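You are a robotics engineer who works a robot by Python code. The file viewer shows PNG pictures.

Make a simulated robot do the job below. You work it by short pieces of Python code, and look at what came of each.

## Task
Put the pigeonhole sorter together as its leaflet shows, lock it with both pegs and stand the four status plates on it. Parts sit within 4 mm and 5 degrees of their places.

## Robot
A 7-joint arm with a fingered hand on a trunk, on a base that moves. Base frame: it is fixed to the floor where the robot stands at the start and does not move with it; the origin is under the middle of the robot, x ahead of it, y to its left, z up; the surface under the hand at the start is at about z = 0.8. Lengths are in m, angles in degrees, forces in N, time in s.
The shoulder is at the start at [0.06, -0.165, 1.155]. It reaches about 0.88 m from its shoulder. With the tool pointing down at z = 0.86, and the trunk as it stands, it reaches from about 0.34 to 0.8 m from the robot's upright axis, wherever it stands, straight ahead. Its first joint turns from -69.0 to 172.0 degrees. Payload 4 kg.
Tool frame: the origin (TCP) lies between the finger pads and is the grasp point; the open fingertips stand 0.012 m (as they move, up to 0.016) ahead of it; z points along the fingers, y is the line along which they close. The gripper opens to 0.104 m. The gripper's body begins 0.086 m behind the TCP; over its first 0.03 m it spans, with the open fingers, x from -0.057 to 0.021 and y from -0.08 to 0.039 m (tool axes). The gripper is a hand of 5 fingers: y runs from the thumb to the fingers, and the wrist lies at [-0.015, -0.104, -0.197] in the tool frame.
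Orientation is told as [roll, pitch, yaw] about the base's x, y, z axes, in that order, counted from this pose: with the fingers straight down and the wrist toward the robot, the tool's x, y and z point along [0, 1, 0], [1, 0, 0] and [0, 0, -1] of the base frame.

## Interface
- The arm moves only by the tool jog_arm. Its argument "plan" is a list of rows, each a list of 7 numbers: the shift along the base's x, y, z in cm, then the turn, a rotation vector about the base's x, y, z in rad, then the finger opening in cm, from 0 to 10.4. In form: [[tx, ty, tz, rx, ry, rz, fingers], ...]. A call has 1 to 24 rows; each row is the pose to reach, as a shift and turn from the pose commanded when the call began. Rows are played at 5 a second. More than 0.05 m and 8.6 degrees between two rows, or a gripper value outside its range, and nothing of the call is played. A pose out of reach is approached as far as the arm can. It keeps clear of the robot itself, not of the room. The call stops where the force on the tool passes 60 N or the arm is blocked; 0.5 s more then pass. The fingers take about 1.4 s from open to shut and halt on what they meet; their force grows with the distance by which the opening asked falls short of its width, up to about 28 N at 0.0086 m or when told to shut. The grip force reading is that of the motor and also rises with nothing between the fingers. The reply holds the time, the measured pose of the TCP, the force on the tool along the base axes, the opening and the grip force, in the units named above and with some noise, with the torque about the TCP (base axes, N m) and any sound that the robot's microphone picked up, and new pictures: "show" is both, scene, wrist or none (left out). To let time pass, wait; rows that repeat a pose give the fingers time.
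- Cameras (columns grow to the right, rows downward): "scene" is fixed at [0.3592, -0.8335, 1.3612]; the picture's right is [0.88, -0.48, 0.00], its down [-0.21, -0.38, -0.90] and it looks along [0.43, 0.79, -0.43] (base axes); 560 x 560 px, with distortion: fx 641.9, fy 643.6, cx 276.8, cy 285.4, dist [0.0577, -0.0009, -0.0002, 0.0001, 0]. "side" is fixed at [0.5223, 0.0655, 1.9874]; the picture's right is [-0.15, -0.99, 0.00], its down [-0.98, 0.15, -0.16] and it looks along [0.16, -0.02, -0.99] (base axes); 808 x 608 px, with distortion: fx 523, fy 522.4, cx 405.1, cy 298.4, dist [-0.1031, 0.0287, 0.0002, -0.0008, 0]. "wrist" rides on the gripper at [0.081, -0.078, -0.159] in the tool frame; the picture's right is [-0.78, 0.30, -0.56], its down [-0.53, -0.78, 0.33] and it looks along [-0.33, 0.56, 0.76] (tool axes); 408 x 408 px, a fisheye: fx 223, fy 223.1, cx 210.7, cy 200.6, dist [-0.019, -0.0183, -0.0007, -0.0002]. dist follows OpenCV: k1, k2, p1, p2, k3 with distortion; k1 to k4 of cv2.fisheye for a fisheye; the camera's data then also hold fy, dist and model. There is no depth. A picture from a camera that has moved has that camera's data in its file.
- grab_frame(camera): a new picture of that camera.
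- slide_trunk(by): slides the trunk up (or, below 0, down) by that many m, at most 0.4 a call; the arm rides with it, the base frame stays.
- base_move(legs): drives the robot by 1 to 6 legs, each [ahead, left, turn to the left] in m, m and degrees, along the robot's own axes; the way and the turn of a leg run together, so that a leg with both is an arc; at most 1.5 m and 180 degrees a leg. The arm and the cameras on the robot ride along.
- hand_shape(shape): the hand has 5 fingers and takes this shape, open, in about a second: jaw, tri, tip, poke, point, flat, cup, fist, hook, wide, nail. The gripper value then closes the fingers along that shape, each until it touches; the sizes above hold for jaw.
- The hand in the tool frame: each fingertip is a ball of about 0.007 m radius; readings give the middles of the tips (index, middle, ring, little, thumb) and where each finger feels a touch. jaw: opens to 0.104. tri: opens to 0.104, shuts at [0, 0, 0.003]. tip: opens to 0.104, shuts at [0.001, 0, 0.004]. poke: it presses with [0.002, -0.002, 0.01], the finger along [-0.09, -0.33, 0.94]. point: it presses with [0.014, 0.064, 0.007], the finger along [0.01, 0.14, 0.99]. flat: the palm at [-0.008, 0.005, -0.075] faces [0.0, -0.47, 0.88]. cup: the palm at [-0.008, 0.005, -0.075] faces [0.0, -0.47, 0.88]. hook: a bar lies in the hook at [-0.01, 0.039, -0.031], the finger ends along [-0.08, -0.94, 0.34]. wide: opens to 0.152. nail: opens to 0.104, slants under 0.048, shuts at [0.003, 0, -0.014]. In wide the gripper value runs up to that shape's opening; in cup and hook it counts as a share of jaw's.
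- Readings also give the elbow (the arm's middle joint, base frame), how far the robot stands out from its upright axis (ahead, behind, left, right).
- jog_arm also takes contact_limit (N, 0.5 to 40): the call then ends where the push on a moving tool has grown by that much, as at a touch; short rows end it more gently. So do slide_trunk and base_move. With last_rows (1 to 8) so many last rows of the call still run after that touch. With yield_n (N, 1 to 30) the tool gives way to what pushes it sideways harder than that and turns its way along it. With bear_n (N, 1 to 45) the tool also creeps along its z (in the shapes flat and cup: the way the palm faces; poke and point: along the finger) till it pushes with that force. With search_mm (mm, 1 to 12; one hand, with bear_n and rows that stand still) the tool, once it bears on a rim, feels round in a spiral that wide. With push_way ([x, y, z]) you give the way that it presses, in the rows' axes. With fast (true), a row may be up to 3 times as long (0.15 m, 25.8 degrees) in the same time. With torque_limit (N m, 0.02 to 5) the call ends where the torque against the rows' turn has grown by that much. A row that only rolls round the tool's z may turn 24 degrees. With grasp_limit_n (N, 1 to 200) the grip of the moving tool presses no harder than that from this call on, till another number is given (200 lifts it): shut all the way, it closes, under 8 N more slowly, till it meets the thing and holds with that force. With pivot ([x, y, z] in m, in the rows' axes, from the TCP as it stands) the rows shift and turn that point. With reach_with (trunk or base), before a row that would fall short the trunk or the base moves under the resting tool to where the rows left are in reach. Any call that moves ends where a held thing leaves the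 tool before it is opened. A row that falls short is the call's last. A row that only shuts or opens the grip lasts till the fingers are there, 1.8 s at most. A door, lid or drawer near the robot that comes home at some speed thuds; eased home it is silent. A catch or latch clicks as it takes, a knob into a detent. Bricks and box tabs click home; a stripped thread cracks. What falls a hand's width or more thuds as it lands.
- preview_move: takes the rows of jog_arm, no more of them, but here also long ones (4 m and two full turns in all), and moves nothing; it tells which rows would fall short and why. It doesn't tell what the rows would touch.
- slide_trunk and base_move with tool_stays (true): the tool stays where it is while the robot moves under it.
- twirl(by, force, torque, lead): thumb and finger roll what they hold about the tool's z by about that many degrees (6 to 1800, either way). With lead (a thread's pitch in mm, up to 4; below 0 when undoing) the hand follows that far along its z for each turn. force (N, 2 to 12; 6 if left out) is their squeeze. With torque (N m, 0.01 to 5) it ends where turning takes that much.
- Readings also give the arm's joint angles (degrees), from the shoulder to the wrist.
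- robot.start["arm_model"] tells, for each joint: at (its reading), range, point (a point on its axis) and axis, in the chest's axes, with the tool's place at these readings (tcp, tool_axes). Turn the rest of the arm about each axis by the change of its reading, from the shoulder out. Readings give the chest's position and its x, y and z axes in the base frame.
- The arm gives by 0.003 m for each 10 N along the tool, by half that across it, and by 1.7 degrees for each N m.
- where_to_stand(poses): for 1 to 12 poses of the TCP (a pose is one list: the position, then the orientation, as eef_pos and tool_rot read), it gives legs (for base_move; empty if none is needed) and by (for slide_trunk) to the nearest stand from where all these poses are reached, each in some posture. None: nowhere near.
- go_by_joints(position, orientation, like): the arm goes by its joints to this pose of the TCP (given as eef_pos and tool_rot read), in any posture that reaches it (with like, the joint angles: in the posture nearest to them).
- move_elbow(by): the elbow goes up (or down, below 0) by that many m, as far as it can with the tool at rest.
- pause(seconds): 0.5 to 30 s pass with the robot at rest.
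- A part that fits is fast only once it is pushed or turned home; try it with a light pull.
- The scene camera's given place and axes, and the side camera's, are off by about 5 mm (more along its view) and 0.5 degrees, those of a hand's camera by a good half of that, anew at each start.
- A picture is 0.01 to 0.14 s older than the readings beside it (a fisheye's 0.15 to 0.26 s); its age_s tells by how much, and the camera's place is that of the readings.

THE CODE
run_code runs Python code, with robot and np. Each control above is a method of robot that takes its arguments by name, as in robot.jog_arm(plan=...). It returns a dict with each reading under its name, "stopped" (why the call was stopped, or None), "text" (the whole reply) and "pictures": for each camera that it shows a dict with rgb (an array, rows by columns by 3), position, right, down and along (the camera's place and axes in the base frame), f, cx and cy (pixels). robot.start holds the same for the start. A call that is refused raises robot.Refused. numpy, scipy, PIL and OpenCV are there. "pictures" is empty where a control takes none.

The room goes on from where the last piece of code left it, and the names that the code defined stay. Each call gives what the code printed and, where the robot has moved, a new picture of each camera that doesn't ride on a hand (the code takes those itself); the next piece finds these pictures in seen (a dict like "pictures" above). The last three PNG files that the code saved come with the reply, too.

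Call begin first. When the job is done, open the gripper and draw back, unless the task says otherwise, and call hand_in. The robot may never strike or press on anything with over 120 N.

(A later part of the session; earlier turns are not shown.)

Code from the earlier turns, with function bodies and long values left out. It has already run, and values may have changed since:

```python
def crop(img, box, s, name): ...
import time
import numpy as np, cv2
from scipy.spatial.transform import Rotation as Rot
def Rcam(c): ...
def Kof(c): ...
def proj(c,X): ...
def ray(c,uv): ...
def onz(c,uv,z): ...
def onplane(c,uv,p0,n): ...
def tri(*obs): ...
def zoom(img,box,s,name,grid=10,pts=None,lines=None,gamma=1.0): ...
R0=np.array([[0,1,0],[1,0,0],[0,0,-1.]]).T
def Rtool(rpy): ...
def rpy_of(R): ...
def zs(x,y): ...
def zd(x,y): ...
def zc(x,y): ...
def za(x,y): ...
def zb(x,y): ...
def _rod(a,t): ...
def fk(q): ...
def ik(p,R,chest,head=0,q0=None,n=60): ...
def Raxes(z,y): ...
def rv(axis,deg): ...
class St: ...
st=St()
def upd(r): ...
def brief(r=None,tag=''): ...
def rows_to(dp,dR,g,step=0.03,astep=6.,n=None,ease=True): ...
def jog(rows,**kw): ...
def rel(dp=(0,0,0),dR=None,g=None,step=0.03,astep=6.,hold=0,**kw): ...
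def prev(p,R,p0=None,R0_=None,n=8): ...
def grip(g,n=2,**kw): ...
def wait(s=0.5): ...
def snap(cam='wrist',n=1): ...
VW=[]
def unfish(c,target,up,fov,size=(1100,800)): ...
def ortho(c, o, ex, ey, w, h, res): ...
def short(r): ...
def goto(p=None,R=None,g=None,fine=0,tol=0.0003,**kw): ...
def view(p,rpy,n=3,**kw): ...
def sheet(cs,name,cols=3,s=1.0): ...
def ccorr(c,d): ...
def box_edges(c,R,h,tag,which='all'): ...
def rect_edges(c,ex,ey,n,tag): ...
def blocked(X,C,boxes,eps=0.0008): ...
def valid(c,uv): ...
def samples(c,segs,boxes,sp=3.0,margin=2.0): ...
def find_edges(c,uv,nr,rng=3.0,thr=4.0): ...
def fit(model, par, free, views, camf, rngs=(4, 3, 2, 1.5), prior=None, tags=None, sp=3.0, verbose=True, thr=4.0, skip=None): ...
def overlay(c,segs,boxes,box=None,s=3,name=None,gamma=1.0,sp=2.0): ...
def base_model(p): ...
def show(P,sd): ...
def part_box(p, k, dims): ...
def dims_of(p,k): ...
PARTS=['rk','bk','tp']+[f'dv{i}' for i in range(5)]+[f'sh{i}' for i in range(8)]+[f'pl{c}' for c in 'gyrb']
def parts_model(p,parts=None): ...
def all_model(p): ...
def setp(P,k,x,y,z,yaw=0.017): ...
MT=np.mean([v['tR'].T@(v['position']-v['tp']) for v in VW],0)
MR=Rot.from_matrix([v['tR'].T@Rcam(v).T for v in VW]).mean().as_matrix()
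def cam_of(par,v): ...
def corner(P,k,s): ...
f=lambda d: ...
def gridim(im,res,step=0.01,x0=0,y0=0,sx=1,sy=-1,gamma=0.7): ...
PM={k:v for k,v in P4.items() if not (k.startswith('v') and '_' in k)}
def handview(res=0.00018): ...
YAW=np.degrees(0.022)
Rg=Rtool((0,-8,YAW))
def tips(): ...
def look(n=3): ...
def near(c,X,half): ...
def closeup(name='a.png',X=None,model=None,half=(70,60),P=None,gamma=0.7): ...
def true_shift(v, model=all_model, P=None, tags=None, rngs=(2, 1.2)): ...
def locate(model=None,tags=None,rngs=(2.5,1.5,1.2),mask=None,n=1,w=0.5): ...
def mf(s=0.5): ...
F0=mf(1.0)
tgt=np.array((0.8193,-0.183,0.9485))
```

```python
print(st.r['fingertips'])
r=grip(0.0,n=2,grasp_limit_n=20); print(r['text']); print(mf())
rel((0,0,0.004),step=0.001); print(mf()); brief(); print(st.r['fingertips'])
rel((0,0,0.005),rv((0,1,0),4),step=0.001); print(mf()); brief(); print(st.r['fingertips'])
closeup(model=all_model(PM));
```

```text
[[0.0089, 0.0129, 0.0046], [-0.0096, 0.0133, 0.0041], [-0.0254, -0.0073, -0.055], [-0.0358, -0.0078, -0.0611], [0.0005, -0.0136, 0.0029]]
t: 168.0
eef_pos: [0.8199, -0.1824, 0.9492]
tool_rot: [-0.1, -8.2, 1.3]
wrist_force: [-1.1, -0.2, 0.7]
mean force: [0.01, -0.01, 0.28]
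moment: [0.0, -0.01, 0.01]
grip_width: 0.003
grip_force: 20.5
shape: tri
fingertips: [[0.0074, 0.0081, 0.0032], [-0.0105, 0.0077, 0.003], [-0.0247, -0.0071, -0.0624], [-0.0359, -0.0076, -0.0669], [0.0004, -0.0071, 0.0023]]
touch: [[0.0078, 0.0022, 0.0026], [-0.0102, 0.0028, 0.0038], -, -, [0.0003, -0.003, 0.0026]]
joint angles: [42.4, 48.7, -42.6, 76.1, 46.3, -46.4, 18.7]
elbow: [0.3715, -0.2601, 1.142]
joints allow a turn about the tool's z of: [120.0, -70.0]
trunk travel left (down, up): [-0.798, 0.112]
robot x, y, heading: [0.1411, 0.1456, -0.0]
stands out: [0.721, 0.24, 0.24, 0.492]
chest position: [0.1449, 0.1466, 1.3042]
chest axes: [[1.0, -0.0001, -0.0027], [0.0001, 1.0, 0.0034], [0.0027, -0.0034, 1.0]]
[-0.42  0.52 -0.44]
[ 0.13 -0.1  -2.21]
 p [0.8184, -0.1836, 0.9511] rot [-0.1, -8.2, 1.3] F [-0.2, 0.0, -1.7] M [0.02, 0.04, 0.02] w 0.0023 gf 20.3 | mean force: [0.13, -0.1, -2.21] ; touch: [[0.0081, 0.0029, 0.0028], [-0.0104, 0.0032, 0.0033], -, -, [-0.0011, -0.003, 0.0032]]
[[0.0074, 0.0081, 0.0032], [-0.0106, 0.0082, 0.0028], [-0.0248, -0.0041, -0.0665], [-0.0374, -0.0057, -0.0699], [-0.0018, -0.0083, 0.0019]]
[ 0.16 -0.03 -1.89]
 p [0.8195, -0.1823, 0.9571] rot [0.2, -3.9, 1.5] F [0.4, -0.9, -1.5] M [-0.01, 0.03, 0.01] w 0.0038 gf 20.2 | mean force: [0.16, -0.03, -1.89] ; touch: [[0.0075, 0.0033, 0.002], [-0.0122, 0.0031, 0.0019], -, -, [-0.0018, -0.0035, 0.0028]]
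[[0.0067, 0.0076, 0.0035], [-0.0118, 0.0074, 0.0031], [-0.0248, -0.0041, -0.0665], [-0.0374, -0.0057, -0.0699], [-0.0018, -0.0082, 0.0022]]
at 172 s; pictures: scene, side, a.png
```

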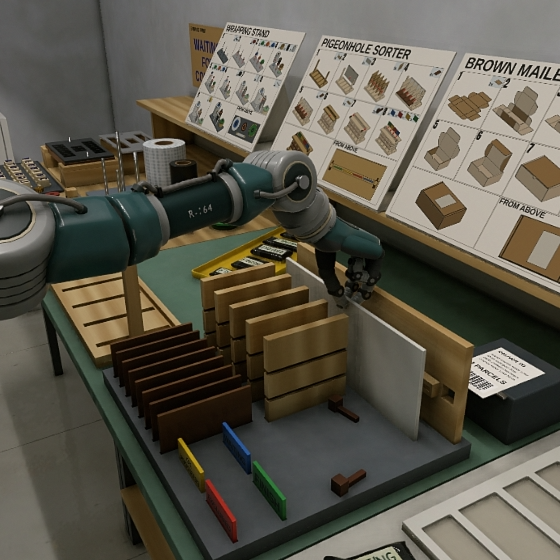

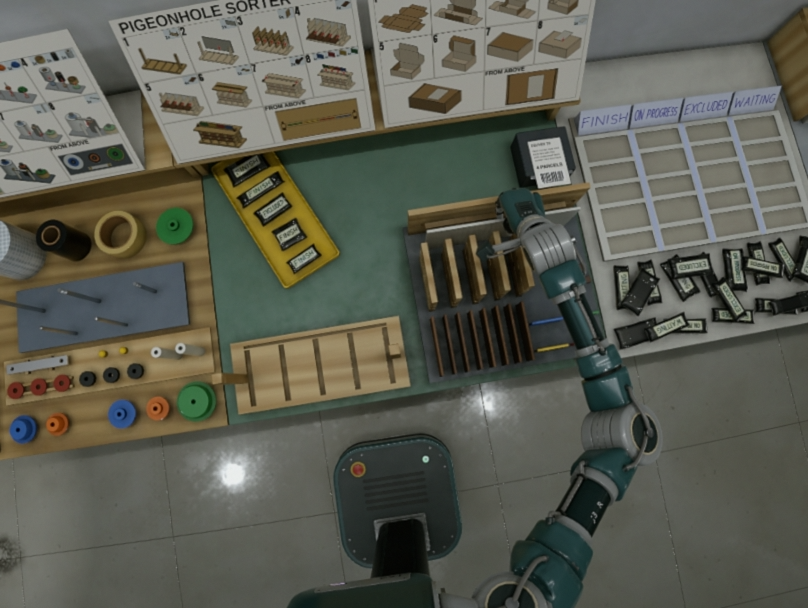

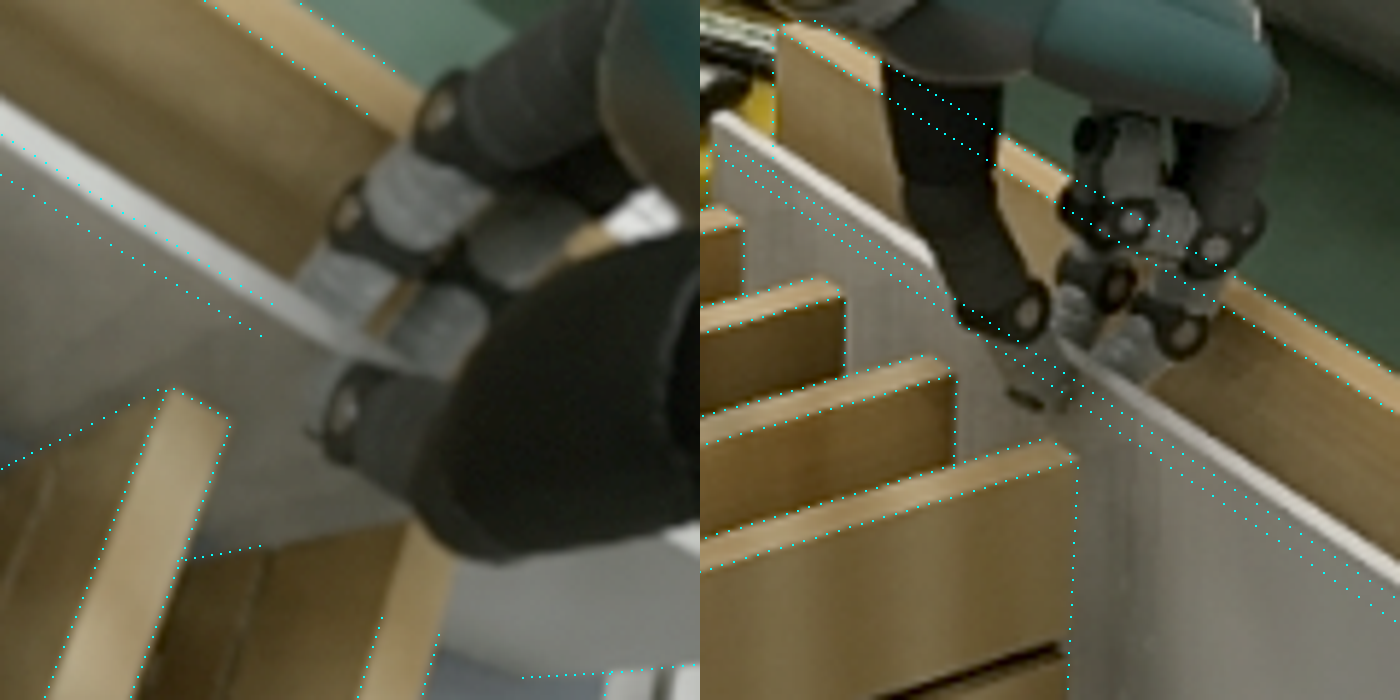

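```python
lib5=r'''
def pose_of(P,k):
    R=Rot.from_rotvec([P.get(k+'rx',0),P.get(k+'ry',0),0]).as_matrix()@rv((0,0,1),np.degrees(P[k+'yaw']))
    return np.array([P[k+'x'],P[k+'y'],P[k+'z']]),R
W={}   # world poses of the parts: name -> (middle of top face, R)
def shape_of(k,o,R,P=None):
    P=P or PM
    h=np.array(dims_of(P,k))/2; c=o-R[:,2]*h[2]
    segs=box_edges(c,R,h,k,'t' if k=='rk' else 'tvb'); boxes=[(c,R,h)]
    return segs,boxes
def world_model(P=None,skip=(),only=None):
    P=P or PM
    segs,boxes=base_model(P)
    for k,(o,R) in W.items():
        if k in skip: continue
        s,b=shape_of(k,o,R,P); boxes+=b
        segs+=s
    if only is not None: segs=[s for s in segs if any(s[4].startswith(t) for t in only)]
    return segs,boxes
def hand_mask(c,extra=0.004):
    # rough silhouette of hand and forearm in a fixed camera
    H,W_=c['rgb'].shape[:2]; m=np.zeros((H,W_),np.uint8); cc=cam_of(PM,c); T=lambda x:st.p+st.R@np.array(x)
    ft=np.array(st.r['fingertips']); caps=[]
    for t in ft[:4]:
        a=t+np.array([0,0.018,-0.012]); b=np.array([t[0],0.042,-0.04]); caps+=[(T(t),T(a),0.008),(T(a),T(b),0.009),(T(b),T([t[0],0.025,-0.09]),0.011)]
    t=ft[4]; caps+=[(T(t),T(t+np.array([0,-0.008,-0.022])),0.009),(T(t+np.array([0,-0.008,-0.022])),T([0,-0.033,-0.055]),0.01),(T([0,-0.033,-0.055]),T([0,-0.03,-0.1]),0.016)]
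    wr=T([-0.015,-0.104,-0.197]); el=np.array(st.r['elbow'])
    caps+=[(T([-0.015,0.0,-0.09]),T([-0.015,-0.05,-0.125]),0.042),(T([-0.015,-0.05,-0.125]),wr,0.05),(wr,wr+(el-wr)*0.2,0.065),(wr,el,0.05),(el,el,0.08),(el,np.array(st.r['chest position'])+[0.057,-0.162,0],0.06),(T([0.081,-0.078,-0.159]),T([0,-0.08,-0.16]),0.022)]
    for a,b,r in caps:
        for s in np.linspace(0,1,12):
            X=a+s*(b-a); d=(X-cc['position'])@cc['along']
            if d<0.1: continue
            u=proj(cc,X)[0]
            if np.abs(u).max()<3000: cv2.circle(m,(int(u[0]),int(u[1])),int((r+extra)/d*cc['f'])+1,1,-1)
    return m
def fixed_views(n=2):
    out=[]
    for k in ('scene','side'):
        c=snap(k,n); c['mask']=hand_mask(c); out.append(c)
    return out
def fit_part(k,views,o=None,R=None,rngs=(3,2,1.2),sig=(0.003,0.05),extra=None,verbose=False,shape=None,thr=4.0):
    shape=shape or shape_of
    if o is None: o,R=W[k]
    ks=['qx','qy','qz','qa','qb','qc']; _,occ=world_model(skip=(k,)); extra=extra or []
    def pose(q): return o+np.array([q['qx'],q['qy'],q['qz']]),Rot.from_rotvec([q['qa'],q['qb'],q['qc']]).as_matrix()@R
    def model(q):
        s,b=shape(k,*pose(q),q); return s,b+occ
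    Q,sd,obs=fit(model,{**PM,**{a:0. for a in ks}},ks+extra,views,cam_of,rngs=rngs,verbose=verbose,sp=2.5,thr=thr,prior={**{a:(0.,sig[i//3]) for i,a in enumerate(ks)},**{a:0.003 for a in extra}})
    st.Q=Q; st.sd=sd
    return pose(Q)
class Held: pass
H=Held(); H.k=None
def hold(k,o,R):
    H.k=k; H.t=st.tR.T@(o-st.tp); H.R=st.tR.T@R
def held_pose(p=None,R=None):
    p=st.p if p is None else p; R=st.R if R is None else R
    return p+R@H.t,R@H.R
def rdeg(R): return np.round(np.degrees(Rot.from_matrix(R).as_rotvec()),2)
def observe(only=None,rngs=(3,2,1.2),name=None,extra=None,fixed=True,sig=(0.003,0.05),n=2,verbose=False,lrngs=(2.5,1.5,1.2),mask=None):
    k=H.k; wait(0.5); W[k]=held_pose()
    def mdl(P):
        s,b=world_model(P,only=only); return [x for x in s if not x[4].startswith(k)],b
    v=locate(model=mdl,w=0,n=n,rngs=lrngs,mask=mask)
    vs=[v]+(fixed_views(n) if fixed else [])
    o,R=fit_part(k,vs,*held_pose(st.tp,st.tR),rngs=rngs,extra=extra,sig=sig,verbose=verbose)
    W[k]=(o,R); hold(k,o,R); st.vs=vs
    if name: show_views(vs,name,k)
    return o,R
def show_views(vs,name,k=None,s=620,gamma=0.8):
    sg,bx=world_model(); ims=[]
    for v in vs:
        c=cam_of(PM,v); box=None
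        if k:
            s1=[x for x in sg if x[4].startswith(k)]; X=np.array([x[0] for x in s1]+[x[1] for x in s1]+[(x[0]+x[1])/2 for x in s1]); uv=proj(c,X); Hh,Ww=c['rgb'].shape[:2]
            box=(int(np.clip(uv[:,0].min()-15,0,Ww-30)),int(np.clip(uv[:,1].min()-15,0,Hh-30)),int(np.clip(uv[:,0].max()+15,30,Ww)),int(np.clip(uv[:,1].max()+15,30,Hh)))
        ims.append(overlay(c,sg,bx,box=box,s=s,gamma=gamma))
    sheet(ims,name,cols=len(ims))
'''
open('lib5.py','w').write(lib5); exec(lib5)
for k in PARTS: W[k]=pose_of(PM,k)
v=locate(tags=['dv','sh','tp','base'])
o,R=W['bk']; hold('bk',o+[0,0,0.0085],R)
o,R=observe(verbose=True); print(o,rdeg(R),H.t)
wait(10)
o,R=observe(name='a.png'); print(o,rdeg(R),H.t,mf())
```

```text
med|res| per view [(133, 0.18), (134, 0.12), (74, 0.07)]
[ 0.8199 -0.1831  0.9597] [ 0.14 -0.25  1.18] [-0.0013  0.0005 -0.0022]
[ 0.8197 -0.183   0.9596] [ 0.06 -0.27  1.17] [-0.0012  0.0004 -0.0021] [ 0.01  0.21 -1.63]
at 184 s; pictures: scene, side, a.png
```

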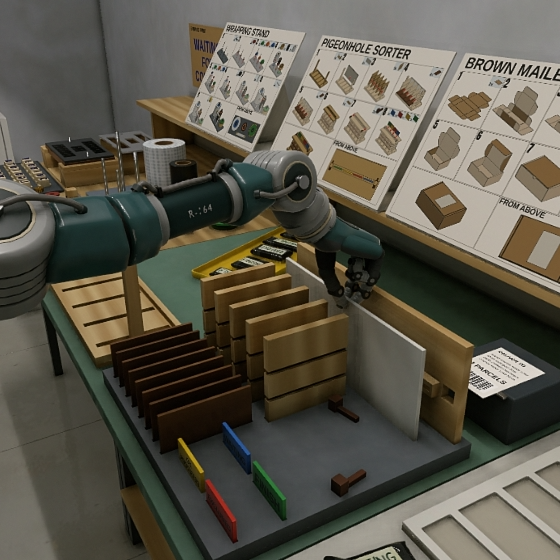

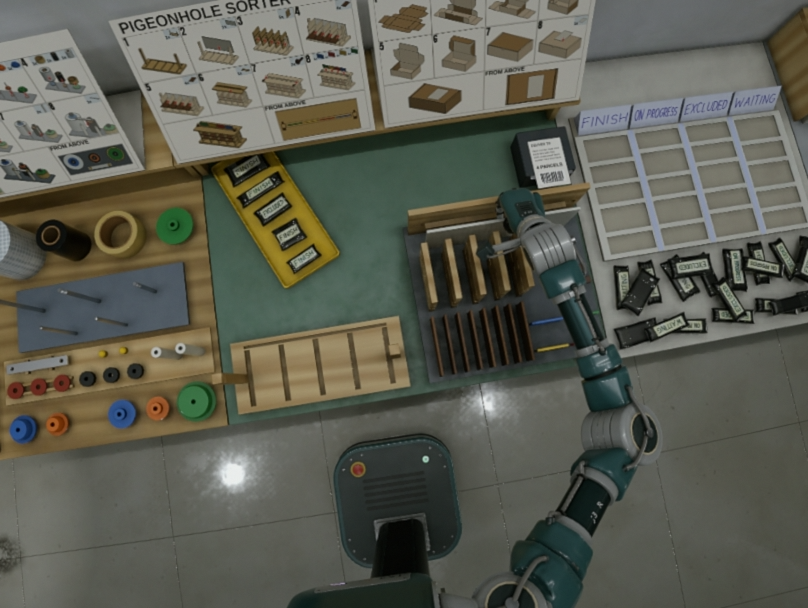

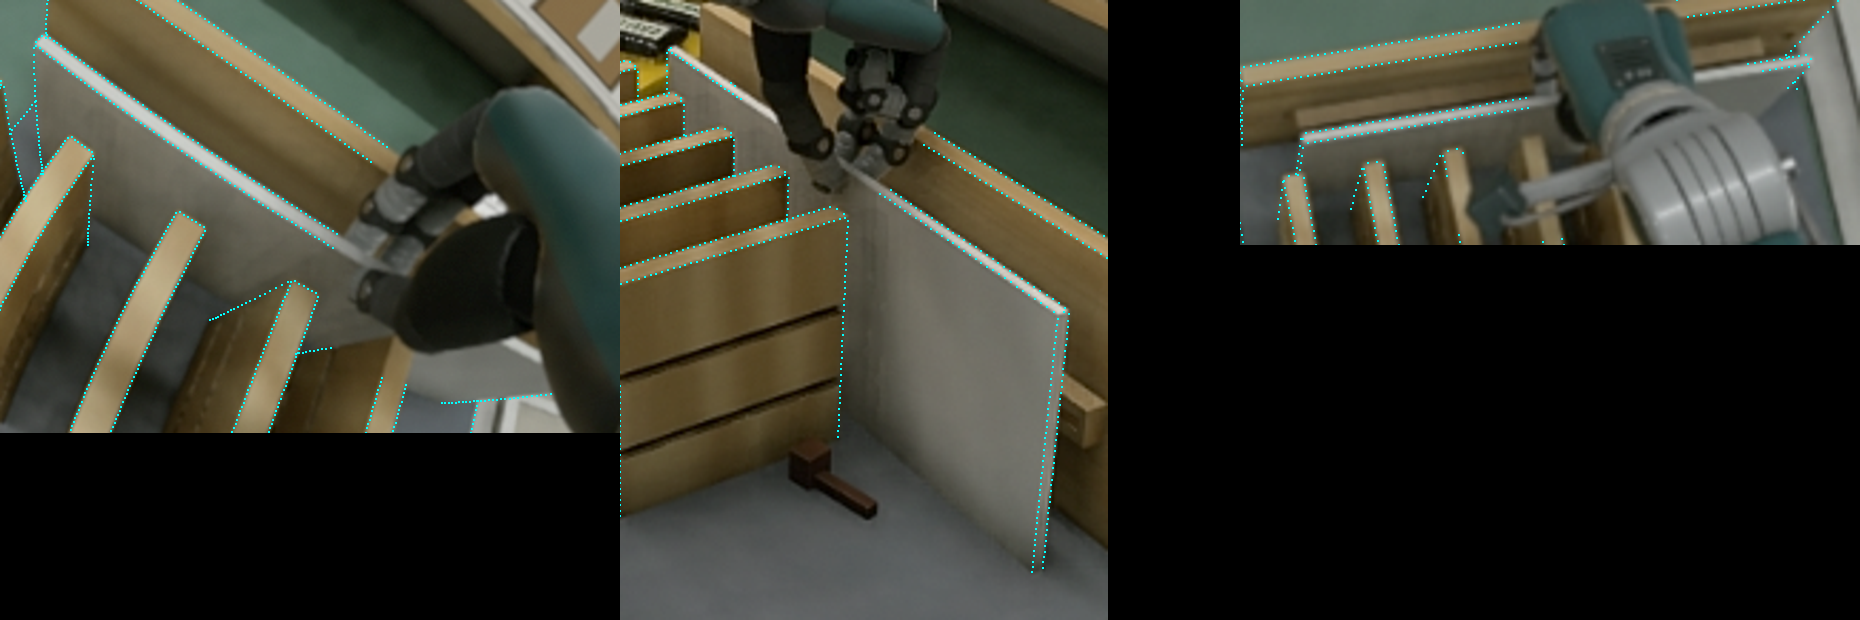

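```python
rel((0,0,0.005),rv((0,1,0),4),step=0.001); brief()
rel((0,0,0.02),step=0.003); brief()
H.R=st.R.T@W['bk'][1]
o,R=observe(rngs=(5,3,2,1.2),extra=['kH']); print(o,rdeg(R),H.t,mf(),st.Q['kH'])
rel((0,0,0.14),step=0.01); brief()
o,R=observe(rngs=(5,3,2,1.2),extra=['kH','kL'],name='a.png',verbose=True); print(o,rdeg(R),H.t,mf(),st.Q['kH'],st.Q['kL'],st.sd)
```

```text
p [0.8197, -0.183, 0.9628] rot [0.3, -0.2, 1.5] F [-0.5, -0.2, -1.2] M [0.0, -0.04, 0.0] w 0.0029 gf 19.9 | touch: [[0.0076, 0.0034, 0.0023], [-0.0111, 0.002, 0.0023], -, -, [-0.002, -0.0031, 0.0032]] ; joints allow a turn about the tool's z of: [110.0, -60.0]
 p [0.8192, -0.1826, 0.9823] rot [0.3, -0.2, 1.4] F [0.1, -0.4, -2.2] M [0.02, 0.0, 0.0] w 0.0029 gf 20.2 | touch: [[0.0073, 0.0028, 0.0033], [-0.0109, 0.0016, 0.0028], -, -, [-0.0016, -0.0044, 0.0027]] ; joints allow a turn about the tool's z of: [110.0, -60.0]
[ 0.819  -0.1835  0.9847] [-0.48  0.65  1.04] [-0.0013 -0.0003 -0.0024] [-0.04  0.32 -1.67] 0.14122987887820282
 p [0.8186, -0.1847, 1.1225] rot [0.3, -0.2, 1.5] F [0.6, 0.3, -2.2] M [0.02, -0.01, 0.0] w 0.0029 gf 19.9 | touch: [[0.0073, 0.0032, 0.0034], [-0.0112, 0.0024, 0.0032], -, -, [-0.0017, -0.0042, 0.0028]] ; joints allow a turn about the tool's z of: [120.0, -70.0]
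med|res| per view [(221, 0.19), (277, 0.1), (85, 0.13)]
[ 0.8196 -0.1855  1.1244] [-0.55  1.15  1.07] [-0.0014 -0.0002 -0.0025] [-0.03  0.34 -1.95] 0.14031848749128703 0.3223328221277456 {'qx': np.float64(0.00019122352426818664), 'qy': np.float64(0.0003248513480606755), 'qz': np.float64(0.00021911879832754732), 'qa': np.float64(0.0015950887786900904), 'qb': np.float64(0.0020365594769900176), 'qc': np.float64(0.00143033673428614), 'kH': np.float64(0.000366448766224093), 'kL': np.float64(0.0006861611041630504)}
at 193 s; pictures: scene, side, a.png
```

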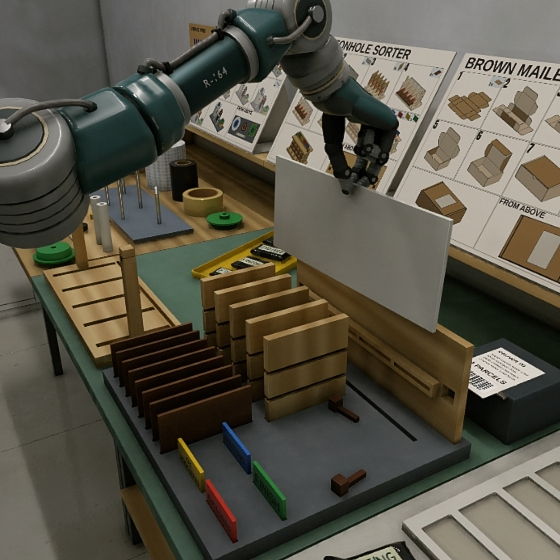

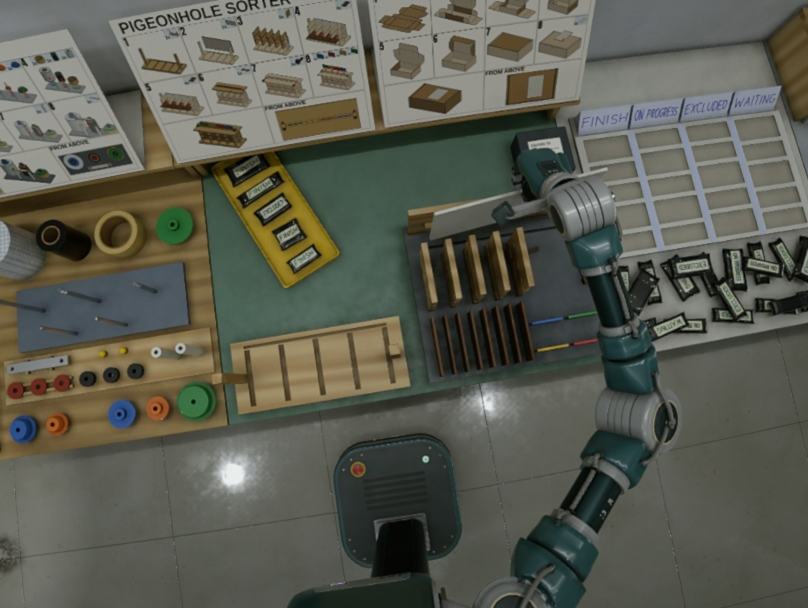

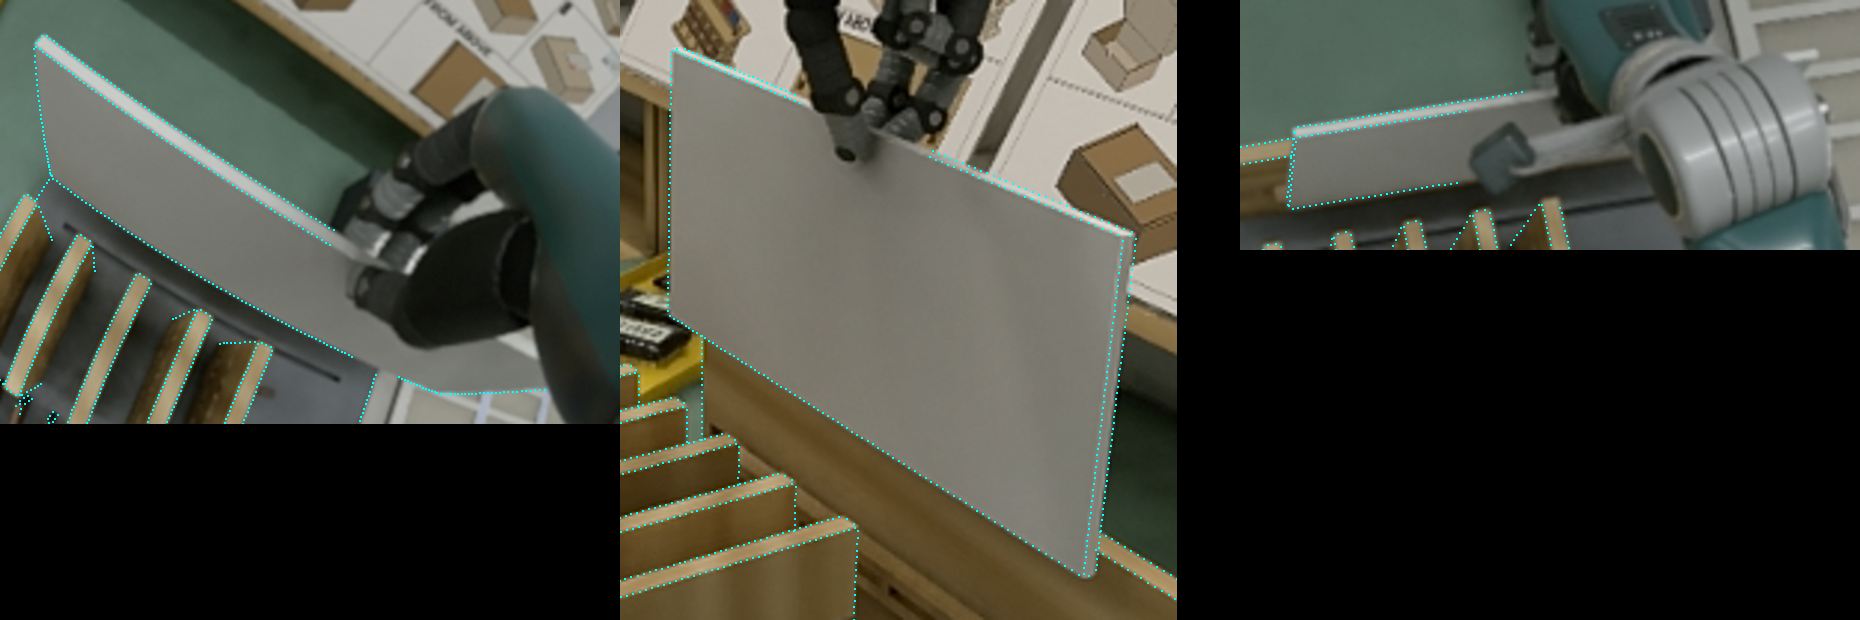

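```python
PM['kH']=0.1403; PM['kL']=0.3225; PM['kT']=0.006
def base_frame(P=None):
    P=P or PM
    return np.array([P['bx'],P['by'],P['bz']]),rv((0,0,1),np.degrees(P['byaw']))
def Bw(u):
    o,R=base_frame(); return o+R@np.array(u,float)
def Bl(X):
    o,R=base_frame(); return (np.array(X)-o)@R
def move_part(o,R,cur=None,**kw):
    # move the held part from its (observed) pose to o,R
    oc,Rc=cur if cur is not None else W[H.k]
    dR=R@Rc.T; tcur=oc-Rc@H.R.T@H.t; tnew=np.array(o)-R@H.R.T@H.t
    r=rel(tnew-tcur,dR,**kw); W[H.k]=(np.array(o,float),R)
    if short(r) or (r['stopped'] and 'contact_limit' not in kw): brief(r,'!!'); raise RuntimeError('move did not complete')
    return r
oB,RB=base_frame()
move_part(np.array([0.76,0.25,1.13]),RB,step=0.015); brief(); print(st.r['joint angles'],st.r['elbow'])
move_part(Bw((PM['gbu']+0.02,0,0.1403+0.06)),RB,step=0.012); brief(); print(st.r['joint angles'],st.r['elbow'])
move_part(Bw((PM['gbu'],0,0.1403+0.015)),RB,step=0.008); brief(); print(st.r['joint angles'],st.r['elbow'])
def report(k,Hh):
    o,R=W[k]; b=o-R[:,2]*Hh
    print('top',np.round(Bl(o)*1000,2),'bottom',np.round(Bl(b)*1000,2),'rot',rdeg(base_frame()[1].T@R),'inhand',np.round(H.t*1000,1),rdeg(R0.T@np.eye(3)@np.eye(3))*0 if 0 else '')
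observe(name='a.png',verbose=True); report('bk',0.1403); print(PM['gbu'])
```

```text
p [0.7587, 0.2523, 1.129] rot [0.6, -1.4, 1.3] F [0.3, 0.6, -2.2] M [0.03, 0.0, 0.0] w 0.0023 gf 20.4 | touch: [[0.0079, 0.0023, 0.0025], [-0.0104, 0.0026, 0.003], -, -, [-0.0009, -0.0034, 0.0029]] ; joints allow a turn about the tool's z of: [90.0, -130.0]
[70.1, 6.2, -59.7, 86.3, 30.8, -96.4, 58.4] [0.5241, -0.0331, 1.1979]
 p [0.6729, 0.2553, 1.0203] rot [0.7, -1.4, 1.3] F [0.7, -0.6, -1.7] M [-0.03, -0.01, 0.03] w 0.0023 gf 19.1 | touch: [[0.0083, 0.0032, 0.0032], [-0.0102, 0.0013, 0.0037], -, -, [-0.0012, -0.0041, 0.0022]] ; joints allow a turn about the tool's z of: [110.0, -220.0]
[57.1, 11.2, -68.9, 102.0, 21.9, -96.7, 70.2] [0.4878, -0.0619, 1.1245]
 p [0.6534, 0.2556, 0.9767] rot [0.6, -1.3, 1.3] F [0.7, -0.1, -0.9] M [-0.02, -0.01, -0.01] w 0.0023 gf 20.0 | touch: [[0.0076, 0.0038, 0.0034], [-0.0096, 0.0025, 0.003], -, -, [-0.001, -0.0031, 0.0027]] ; joints allow a turn about the tool's z of: [100.0, -230.0]
[52.2, 12.3, -72.1, 103.1, 17.2, -94.2, 72.7] [0.469, -0.0674, 1.0999]
med|res| per view [(213, 0.16), (76, 0.13), (114, 0.09)]
top [ 63.7    2.79 154.74] bottom [62.01  3.32 14.45] rot [ 0.21  0.69 -0.92] inhand [-0.9 -0.4 -1.9] 
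0.06568569839194836
at 205 s; pictures: scene, side, a.png
```

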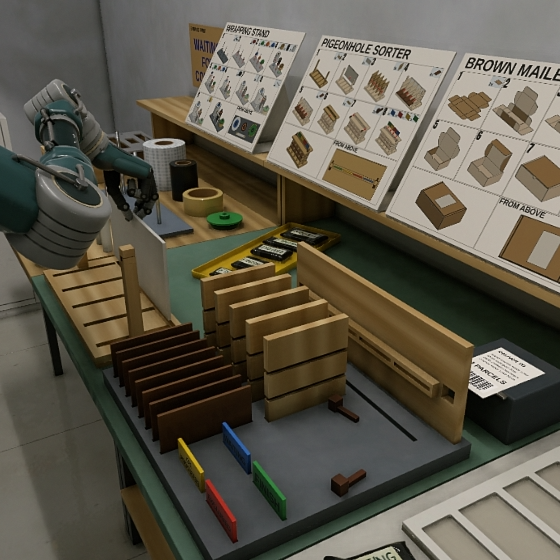

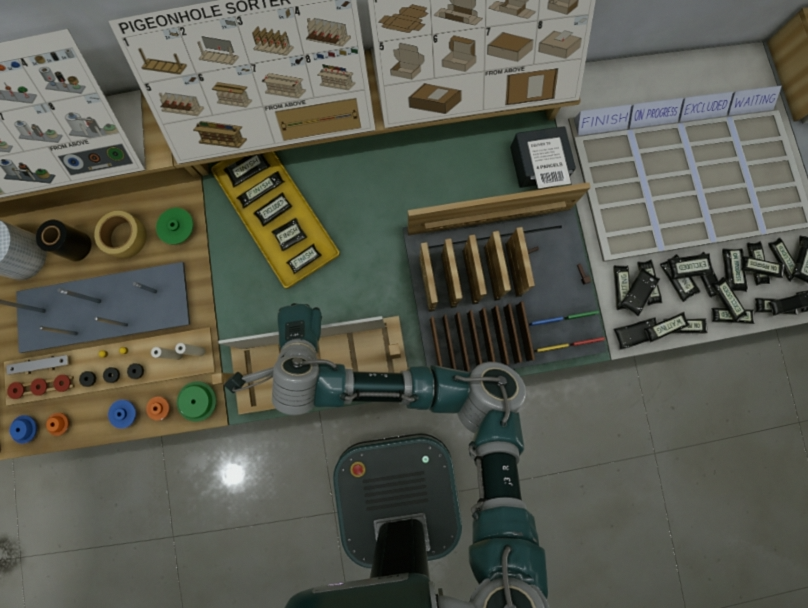

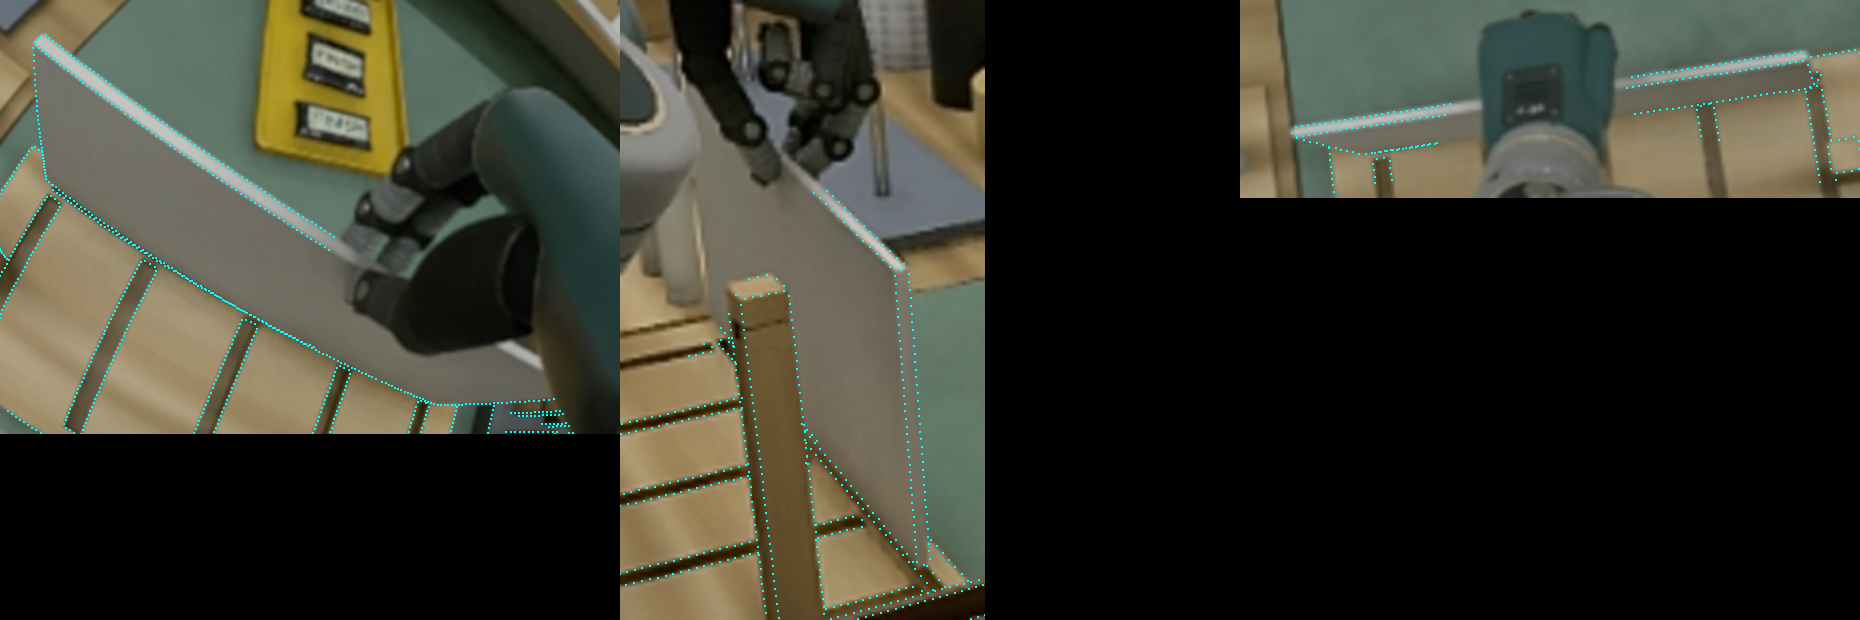

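```python
def servo(o,R,Hh,n=4,tol=0.00025,atol=0.08,step=0.003,**kw):
    # bring the held part to o,R ; the error counts at its foot
    for i in range(n):
        move_part(o,R,step=step,hold=1); oo,RR=observe(**kw); report(H.k,Hh)
        e=(oo-RR[:,2]*Hh)-(o-R[:,2]*Hh); a=rdeg(R.T@RR)
        if np.abs(e[:2]).max()<tol and abs(a[2])<atol and abs(e[2])<0.001: return True
    return False
print(servo(Bw((PM['gbu'],0,0.1403+0.008)),RB,0.1403,n=2,rngs=(2,1.2)))
print(servo(Bw((PM['gbu'],0,0.1403+0.003)),RB,0.1403,n=4,rngs=(2,1.2)))
show_views(st.vs,'a.png','bk'); print(mf())
v=st.vs[0]; c=cam_of(PM,v)
im=ortho(c,Bw((0.09,0.2,0)),-RB[:,1],-RB[:,0],0.4,0.06,0.00022)
im2=ortho(cam_of(PM,VW[6]),Bw((0.09,0.2,0)),-RB[:,1],-RB[:,0],0.4,0.06,0.00022)
sheet([gridim(im,0.00022,x0=0.2,sx=-1,y0=0.09),gridim(im2,0.00022,x0=0.2,sx=-1,y0=0.09)],'b.png',cols=1)
```

```text
top [ 65.55   0.13 148.87] bottom [65.3   0.21  8.57] rot [ 0.03  0.1  -0.02] inhand [-0.5 -0.3 -1.9] 
top [ 65.8   -0.37 147.95] bottom [65.44 -0.24  7.65] rot [ 0.05  0.15 -0.02] inhand [-0.5 -0.3 -1.9] 
True
top [ 65.92  -0.32 143.28] bottom [66.93 -0.61  2.98] rot [-0.12 -0.41 -0.03] inhand [-0.7 -0.5 -1.9] 
top [ 65.69   0.01 142.87] bottom [63.57  0.44  2.58] rot [ 0.18  0.86 -0.02] inhand [-0.9 -0.3 -1.6] 
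top [ 65.34  -0.4  144.2 ] bottom [65.25 -1.04  3.9 ] rot [-0.26  0.04  0.48] inhand [-1.4 -0.3 -1.8] 
top [ 66.09  -0.65 143.24] bottom [64.25  0.57  2.96] rot [ 0.5   0.75 -0.02] inhand [-2.1 -0.3 -1.7] 
False
[-0.45  0.15 -2.01]
at 213 s; pictures: scene, side, a.png, b.png
```

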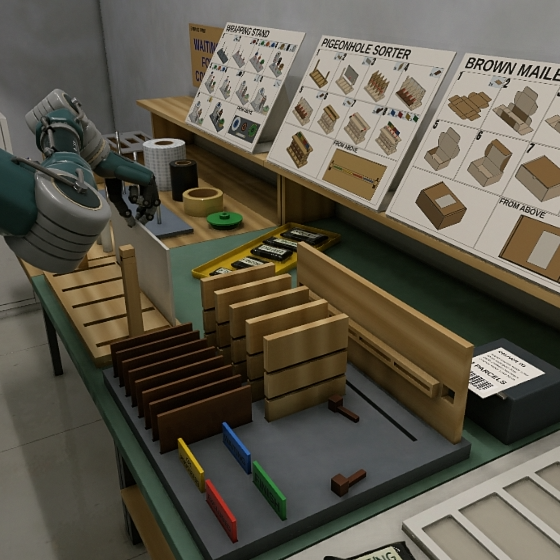

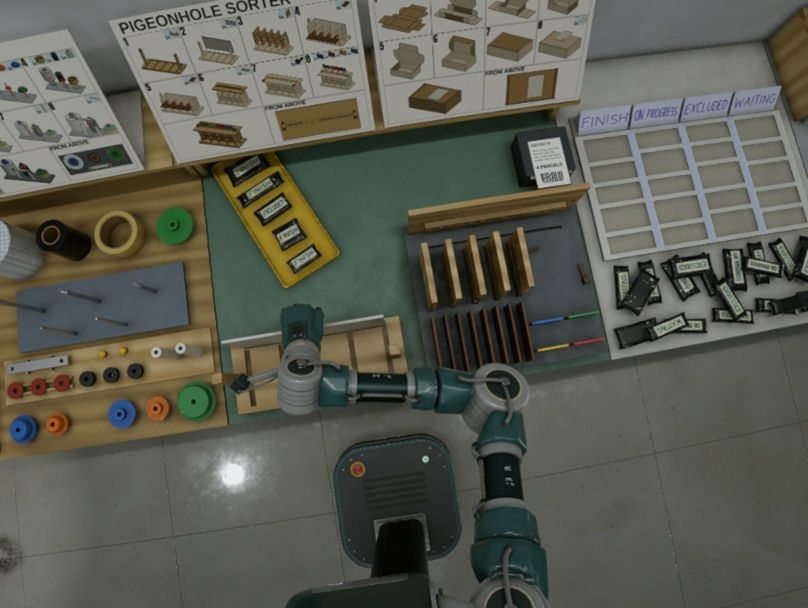

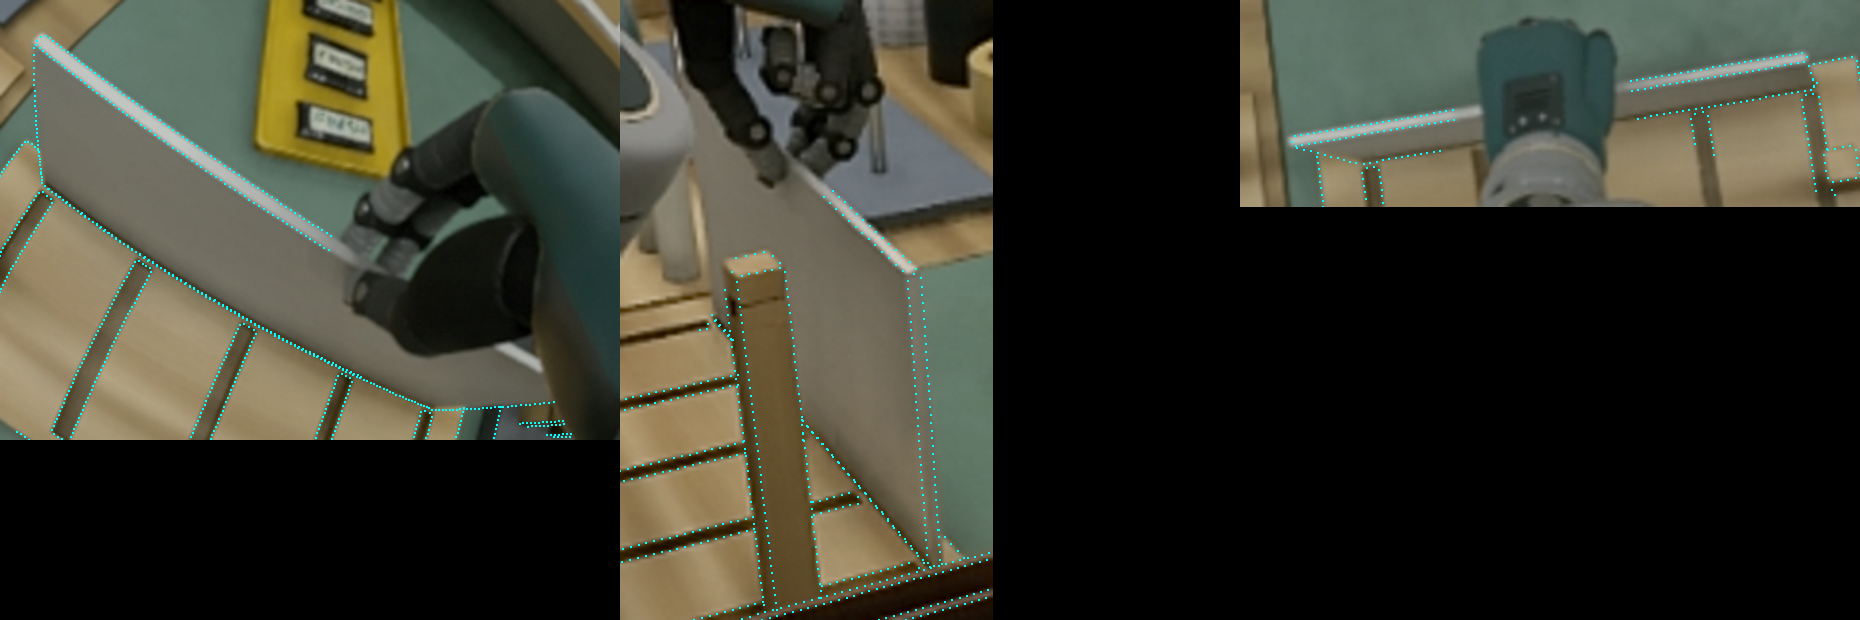

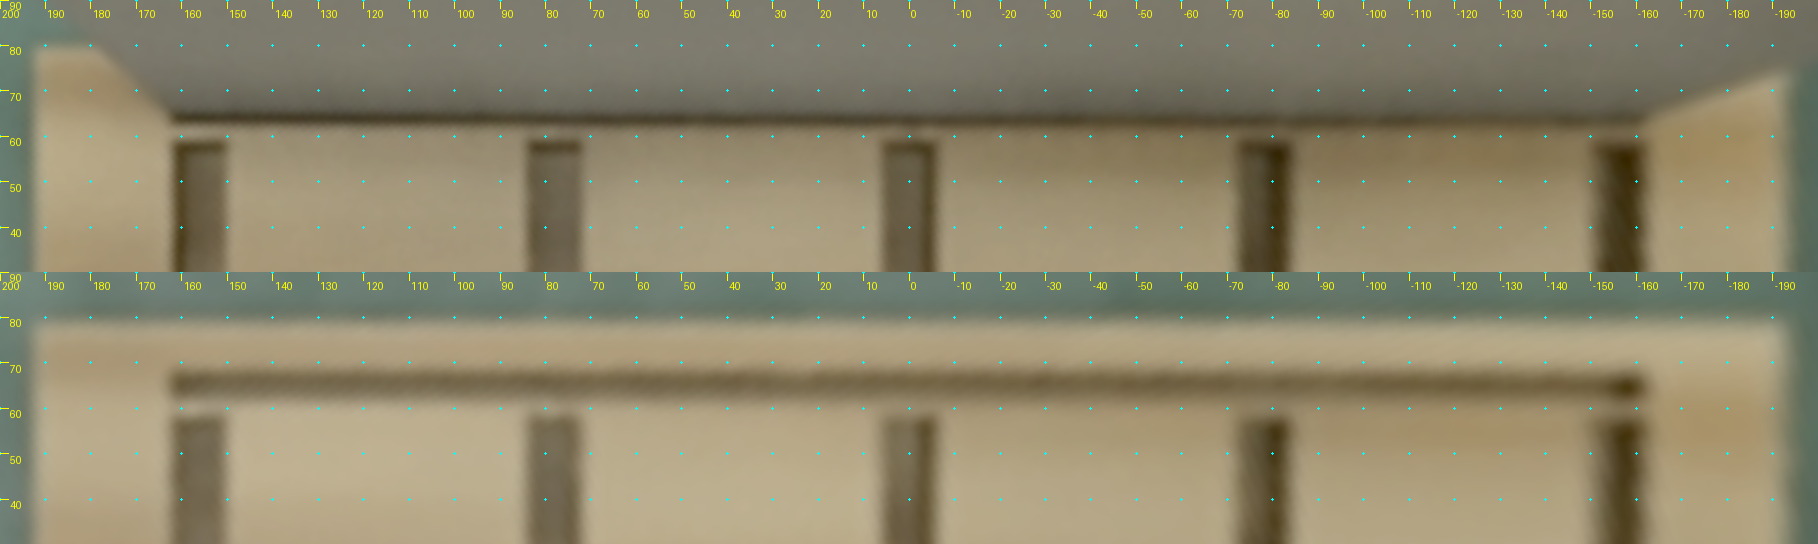

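```python
OPT={'nobottom':set()}
def shape_of(k,o,R,P=None):
    P=P or PM
    h=np.array(dims_of(P,k))/2; c=o-R[:,2]*h[2]
    segs=box_edges(c,R,h,k,'t' if k=='rk' else ('tv' if k in OPT['nobottom'] else 'tvb')); boxes=[(c,R,h)]
    return segs,boxes
OPT['nobottom']={'bk'}
_bm=base_model
def base_model(p):
    s,b=_bm(p)
    if OPT.get('nogb'): s=[x for x in s if x[4]!='basegb']
    return s,b
OPT['nogb']=True
for i in range(3):
    observe(rngs=(3,2,1.2),n=3,verbose=True); report('bk',0.1403); print(st.tp,rpy_of(st.tR),st.p,st.r['tool_rot'])
for v in st.vs:
    o,R=fit_part('bk',[v],sig=(0.0007,0.01)); print(v['cam'],np.round(Bl(o)*1000,2),np.round(Bl(o-R[:,2]*0.1403)*1000,2),rdeg(RB.T@R))
print(st.r['text'])
```

```text
med|res| per view [(143, 0.11), (72, 0.12), (88, 0.07)]
top [ 66.09   0.28 143.03] bottom [66.16  0.82  2.73] rot [ 0.22 -0.03 -0.09] inhand [-1.1 -0.2 -1.7] 
[0.655  0.253  0.9639] [ 0.6277 -2.6089  2.2842] [0.656  0.2529 0.9639] [0.6, -2.6, 2.3]
med|res| per view [(143, 0.1), (71, 0.12), (88, 0.06)]
top [ 66.14   0.53 142.94] bottom [66.3   0.86  2.64] rot [ 0.13 -0.07 -0.13] inhand [-0.8 -0.2 -1.6] 
[0.655  0.253  0.9639] [ 0.6293 -2.6072  2.2813] [0.656  0.2529 0.9638] [0.6, -2.6, 2.3]
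med|res| per view [(145, 0.11), (66, 0.11), (90, 0.06)]
top [ 66.17   0.08 143.07] bottom [65.55 -0.65  2.78] rot [-0.3   0.25 -0.57] inhand [-1.3 -0.1 -1.7] 
[0.655 0.253 0.964] [ 0.6285 -2.6091  2.2796] [0.656  0.2529 0.9639] [0.6, -2.6, 2.3]
wrist [ 66.15   0.11 143.03] [65.56 -0.59  2.73] [-0.29  0.24 -0.59]
scene [ 66.18   0.08 143.09] [65.49 -0.71  2.79] [-0.33  0.28 -0.56]
side [ 66.17   0.05 143.07] [65.6  -0.75  2.77] [-0.33  0.23 -0.57]
t: 214.7
eef_pos: [0.656, 0.2529, 0.9639]
tool_rot: [0.6, -2.6, 2.3]
wrist_force: [0.5, -0.7, -1.3]
mean force: [0.31, 0.0, -1.78]
moment: [0.04, 0.04, -0.04]
grip_width: 0.0016
grip_force: 19.9
shape: tri
fingertips: [[0.0078, 0.007, 0.0043], [-0.0104, 0.0074, 0.0034], [-0.0248, -0.0041, -0.0665], [-0.0374, -0.0057, -0.0699], [-0.0019, -0.0074, 0.0031]]
touch: [[0.0088, 0.0036, 0.0042], [-0.0094, 0.0024, 0.0035], -, -, [-0.0013, -0.0028, 0.0021]]
joint angles: [51.7, 13.5, -73.6, 102.9, 15.9, -91.4, 73.0]
elbow: [0.4682, -0.0778, 1.0997]
trunk travel left (down, up): [-0.798, 0.112]
robot x, y, heading: [0.1411, 0.1456, -0.0]
stands out: [0.561, 0.24, 0.24, 0.289]
chest position: [0.1438, 0.1493, 1.3038]
chest axes: [[1.0, -0.0001, -0.0028], [0.0001, 1.0, 0.001], [0.0028, -0.001, 1.0]]
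at 215 s; pictures: scene, side
```

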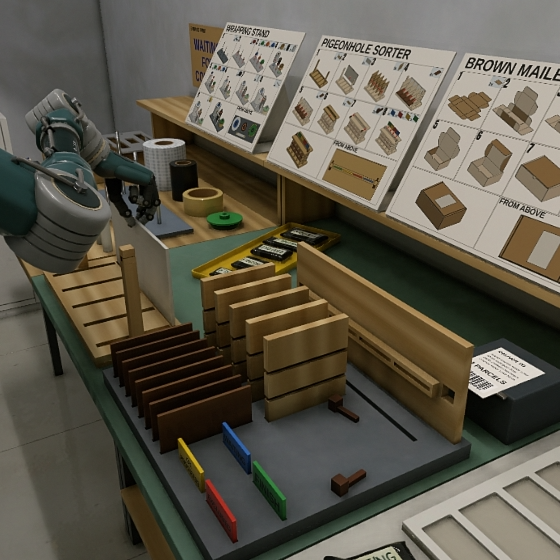

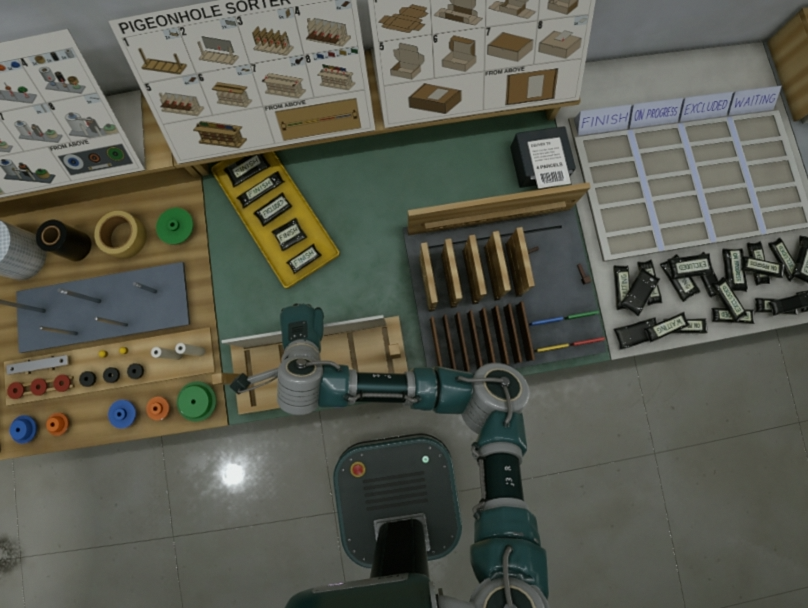

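```python
for i in range(8):
    observe(rngs=(2,1.2),n=1); report('bk',0.1403); print('   ',st.r['grip_force'],st.r['grip_width'],st.r['fingertips'][0],st.r['fingertips'][1],st.r['fingertips'][4])
```

```text
top [ 66.21   0.48 142.9 ] bottom [65.75 -0.49  2.6 ] rot [-0.4   0.19 -0.56] inhand [-1.  -0.1 -1.5] 
    19.7 0.0016 [0.0078, 0.007, 0.0043] [-0.0104, 0.0074, 0.0034] [-0.0019, -0.0074, 0.0031]
top [ 66.22   0.54 142.88] bottom [65.87 -0.44  2.58] rot [-0.4   0.14 -0.58] inhand [-0.9 -0.1 -1.5] 
    19.9 0.0016 [0.0078, 0.007, 0.0043] [-0.0104, 0.0074, 0.0034] [-0.0019, -0.0074, 0.0031]
top [ 66.21   0.54 142.87] bottom [65.83 -0.52  2.57] rot [-0.43  0.15 -0.58] inhand [-0.9 -0.1 -1.5] 
    20.2 0.0016 [0.0078, 0.007, 0.0043] [-0.0104, 0.0074, 0.0034] [-0.0019, -0.0074, 0.0031]
top [ 65.98  -2.27 144.18] bottom [64.27 -1.58  3.9 ] rot [0.28 0.7  0.1 ] inhand [-3.7 -0.3 -2.8] 
    20.3 0.0015 [0.0067, 0.0068, 0.0047] [-0.0091, 0.0067, 0.0036] [-0.0019, -0.0074, 0.0031]
top [ 66.16  -0.7  143.02] bottom [64.43 -1.76  2.73] rot [-0.43  0.71  0.07] inhand [-2.1 -0.1 -1.7] 
    19.9 0.0015 [0.0067, 0.0068, 0.0047] [-0.0091, 0.0067, 0.0036] [-0.0019, -0.0074, 0.0031]
top [ 66.39  -1.29 141.62] bottom [65.24 -2.45  1.33] rot [-0.47  0.47 -0.26] inhand [-2.7 -0.  -0.3] 
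    19.3 0.0022 [0.0079, 0.007, 0.0031] [-0.0095, 0.0065, 0.003] [-0.0019, -0.0074, 0.0031]
top [ 66.58  -1.94 140.27] bottom [65.04 -2.89 -0.02] rot [-0.39  0.63 -0.44] inhand [-3.4  0.1  1.1] 
    20.2 0.0019 [0.0079, 0.007, 0.0031] [-0.0085, 0.0073, 0.0029] [-0.0019, -0.0074, 0.0031]
top [ 66.88  -2.31 139.28] bottom [65.4  -3.33 -1.01] rot [-0.42  0.61 -0.53] inhand [-3.8  0.4  2.1] 
    19.6 0.0019 [0.0079, 0.007, 0.0031] [-0.0085, 0.0073, 0.0029] [-0.0019, -0.0074, 0.0031]
at 219 s; pictures: scene, side
```

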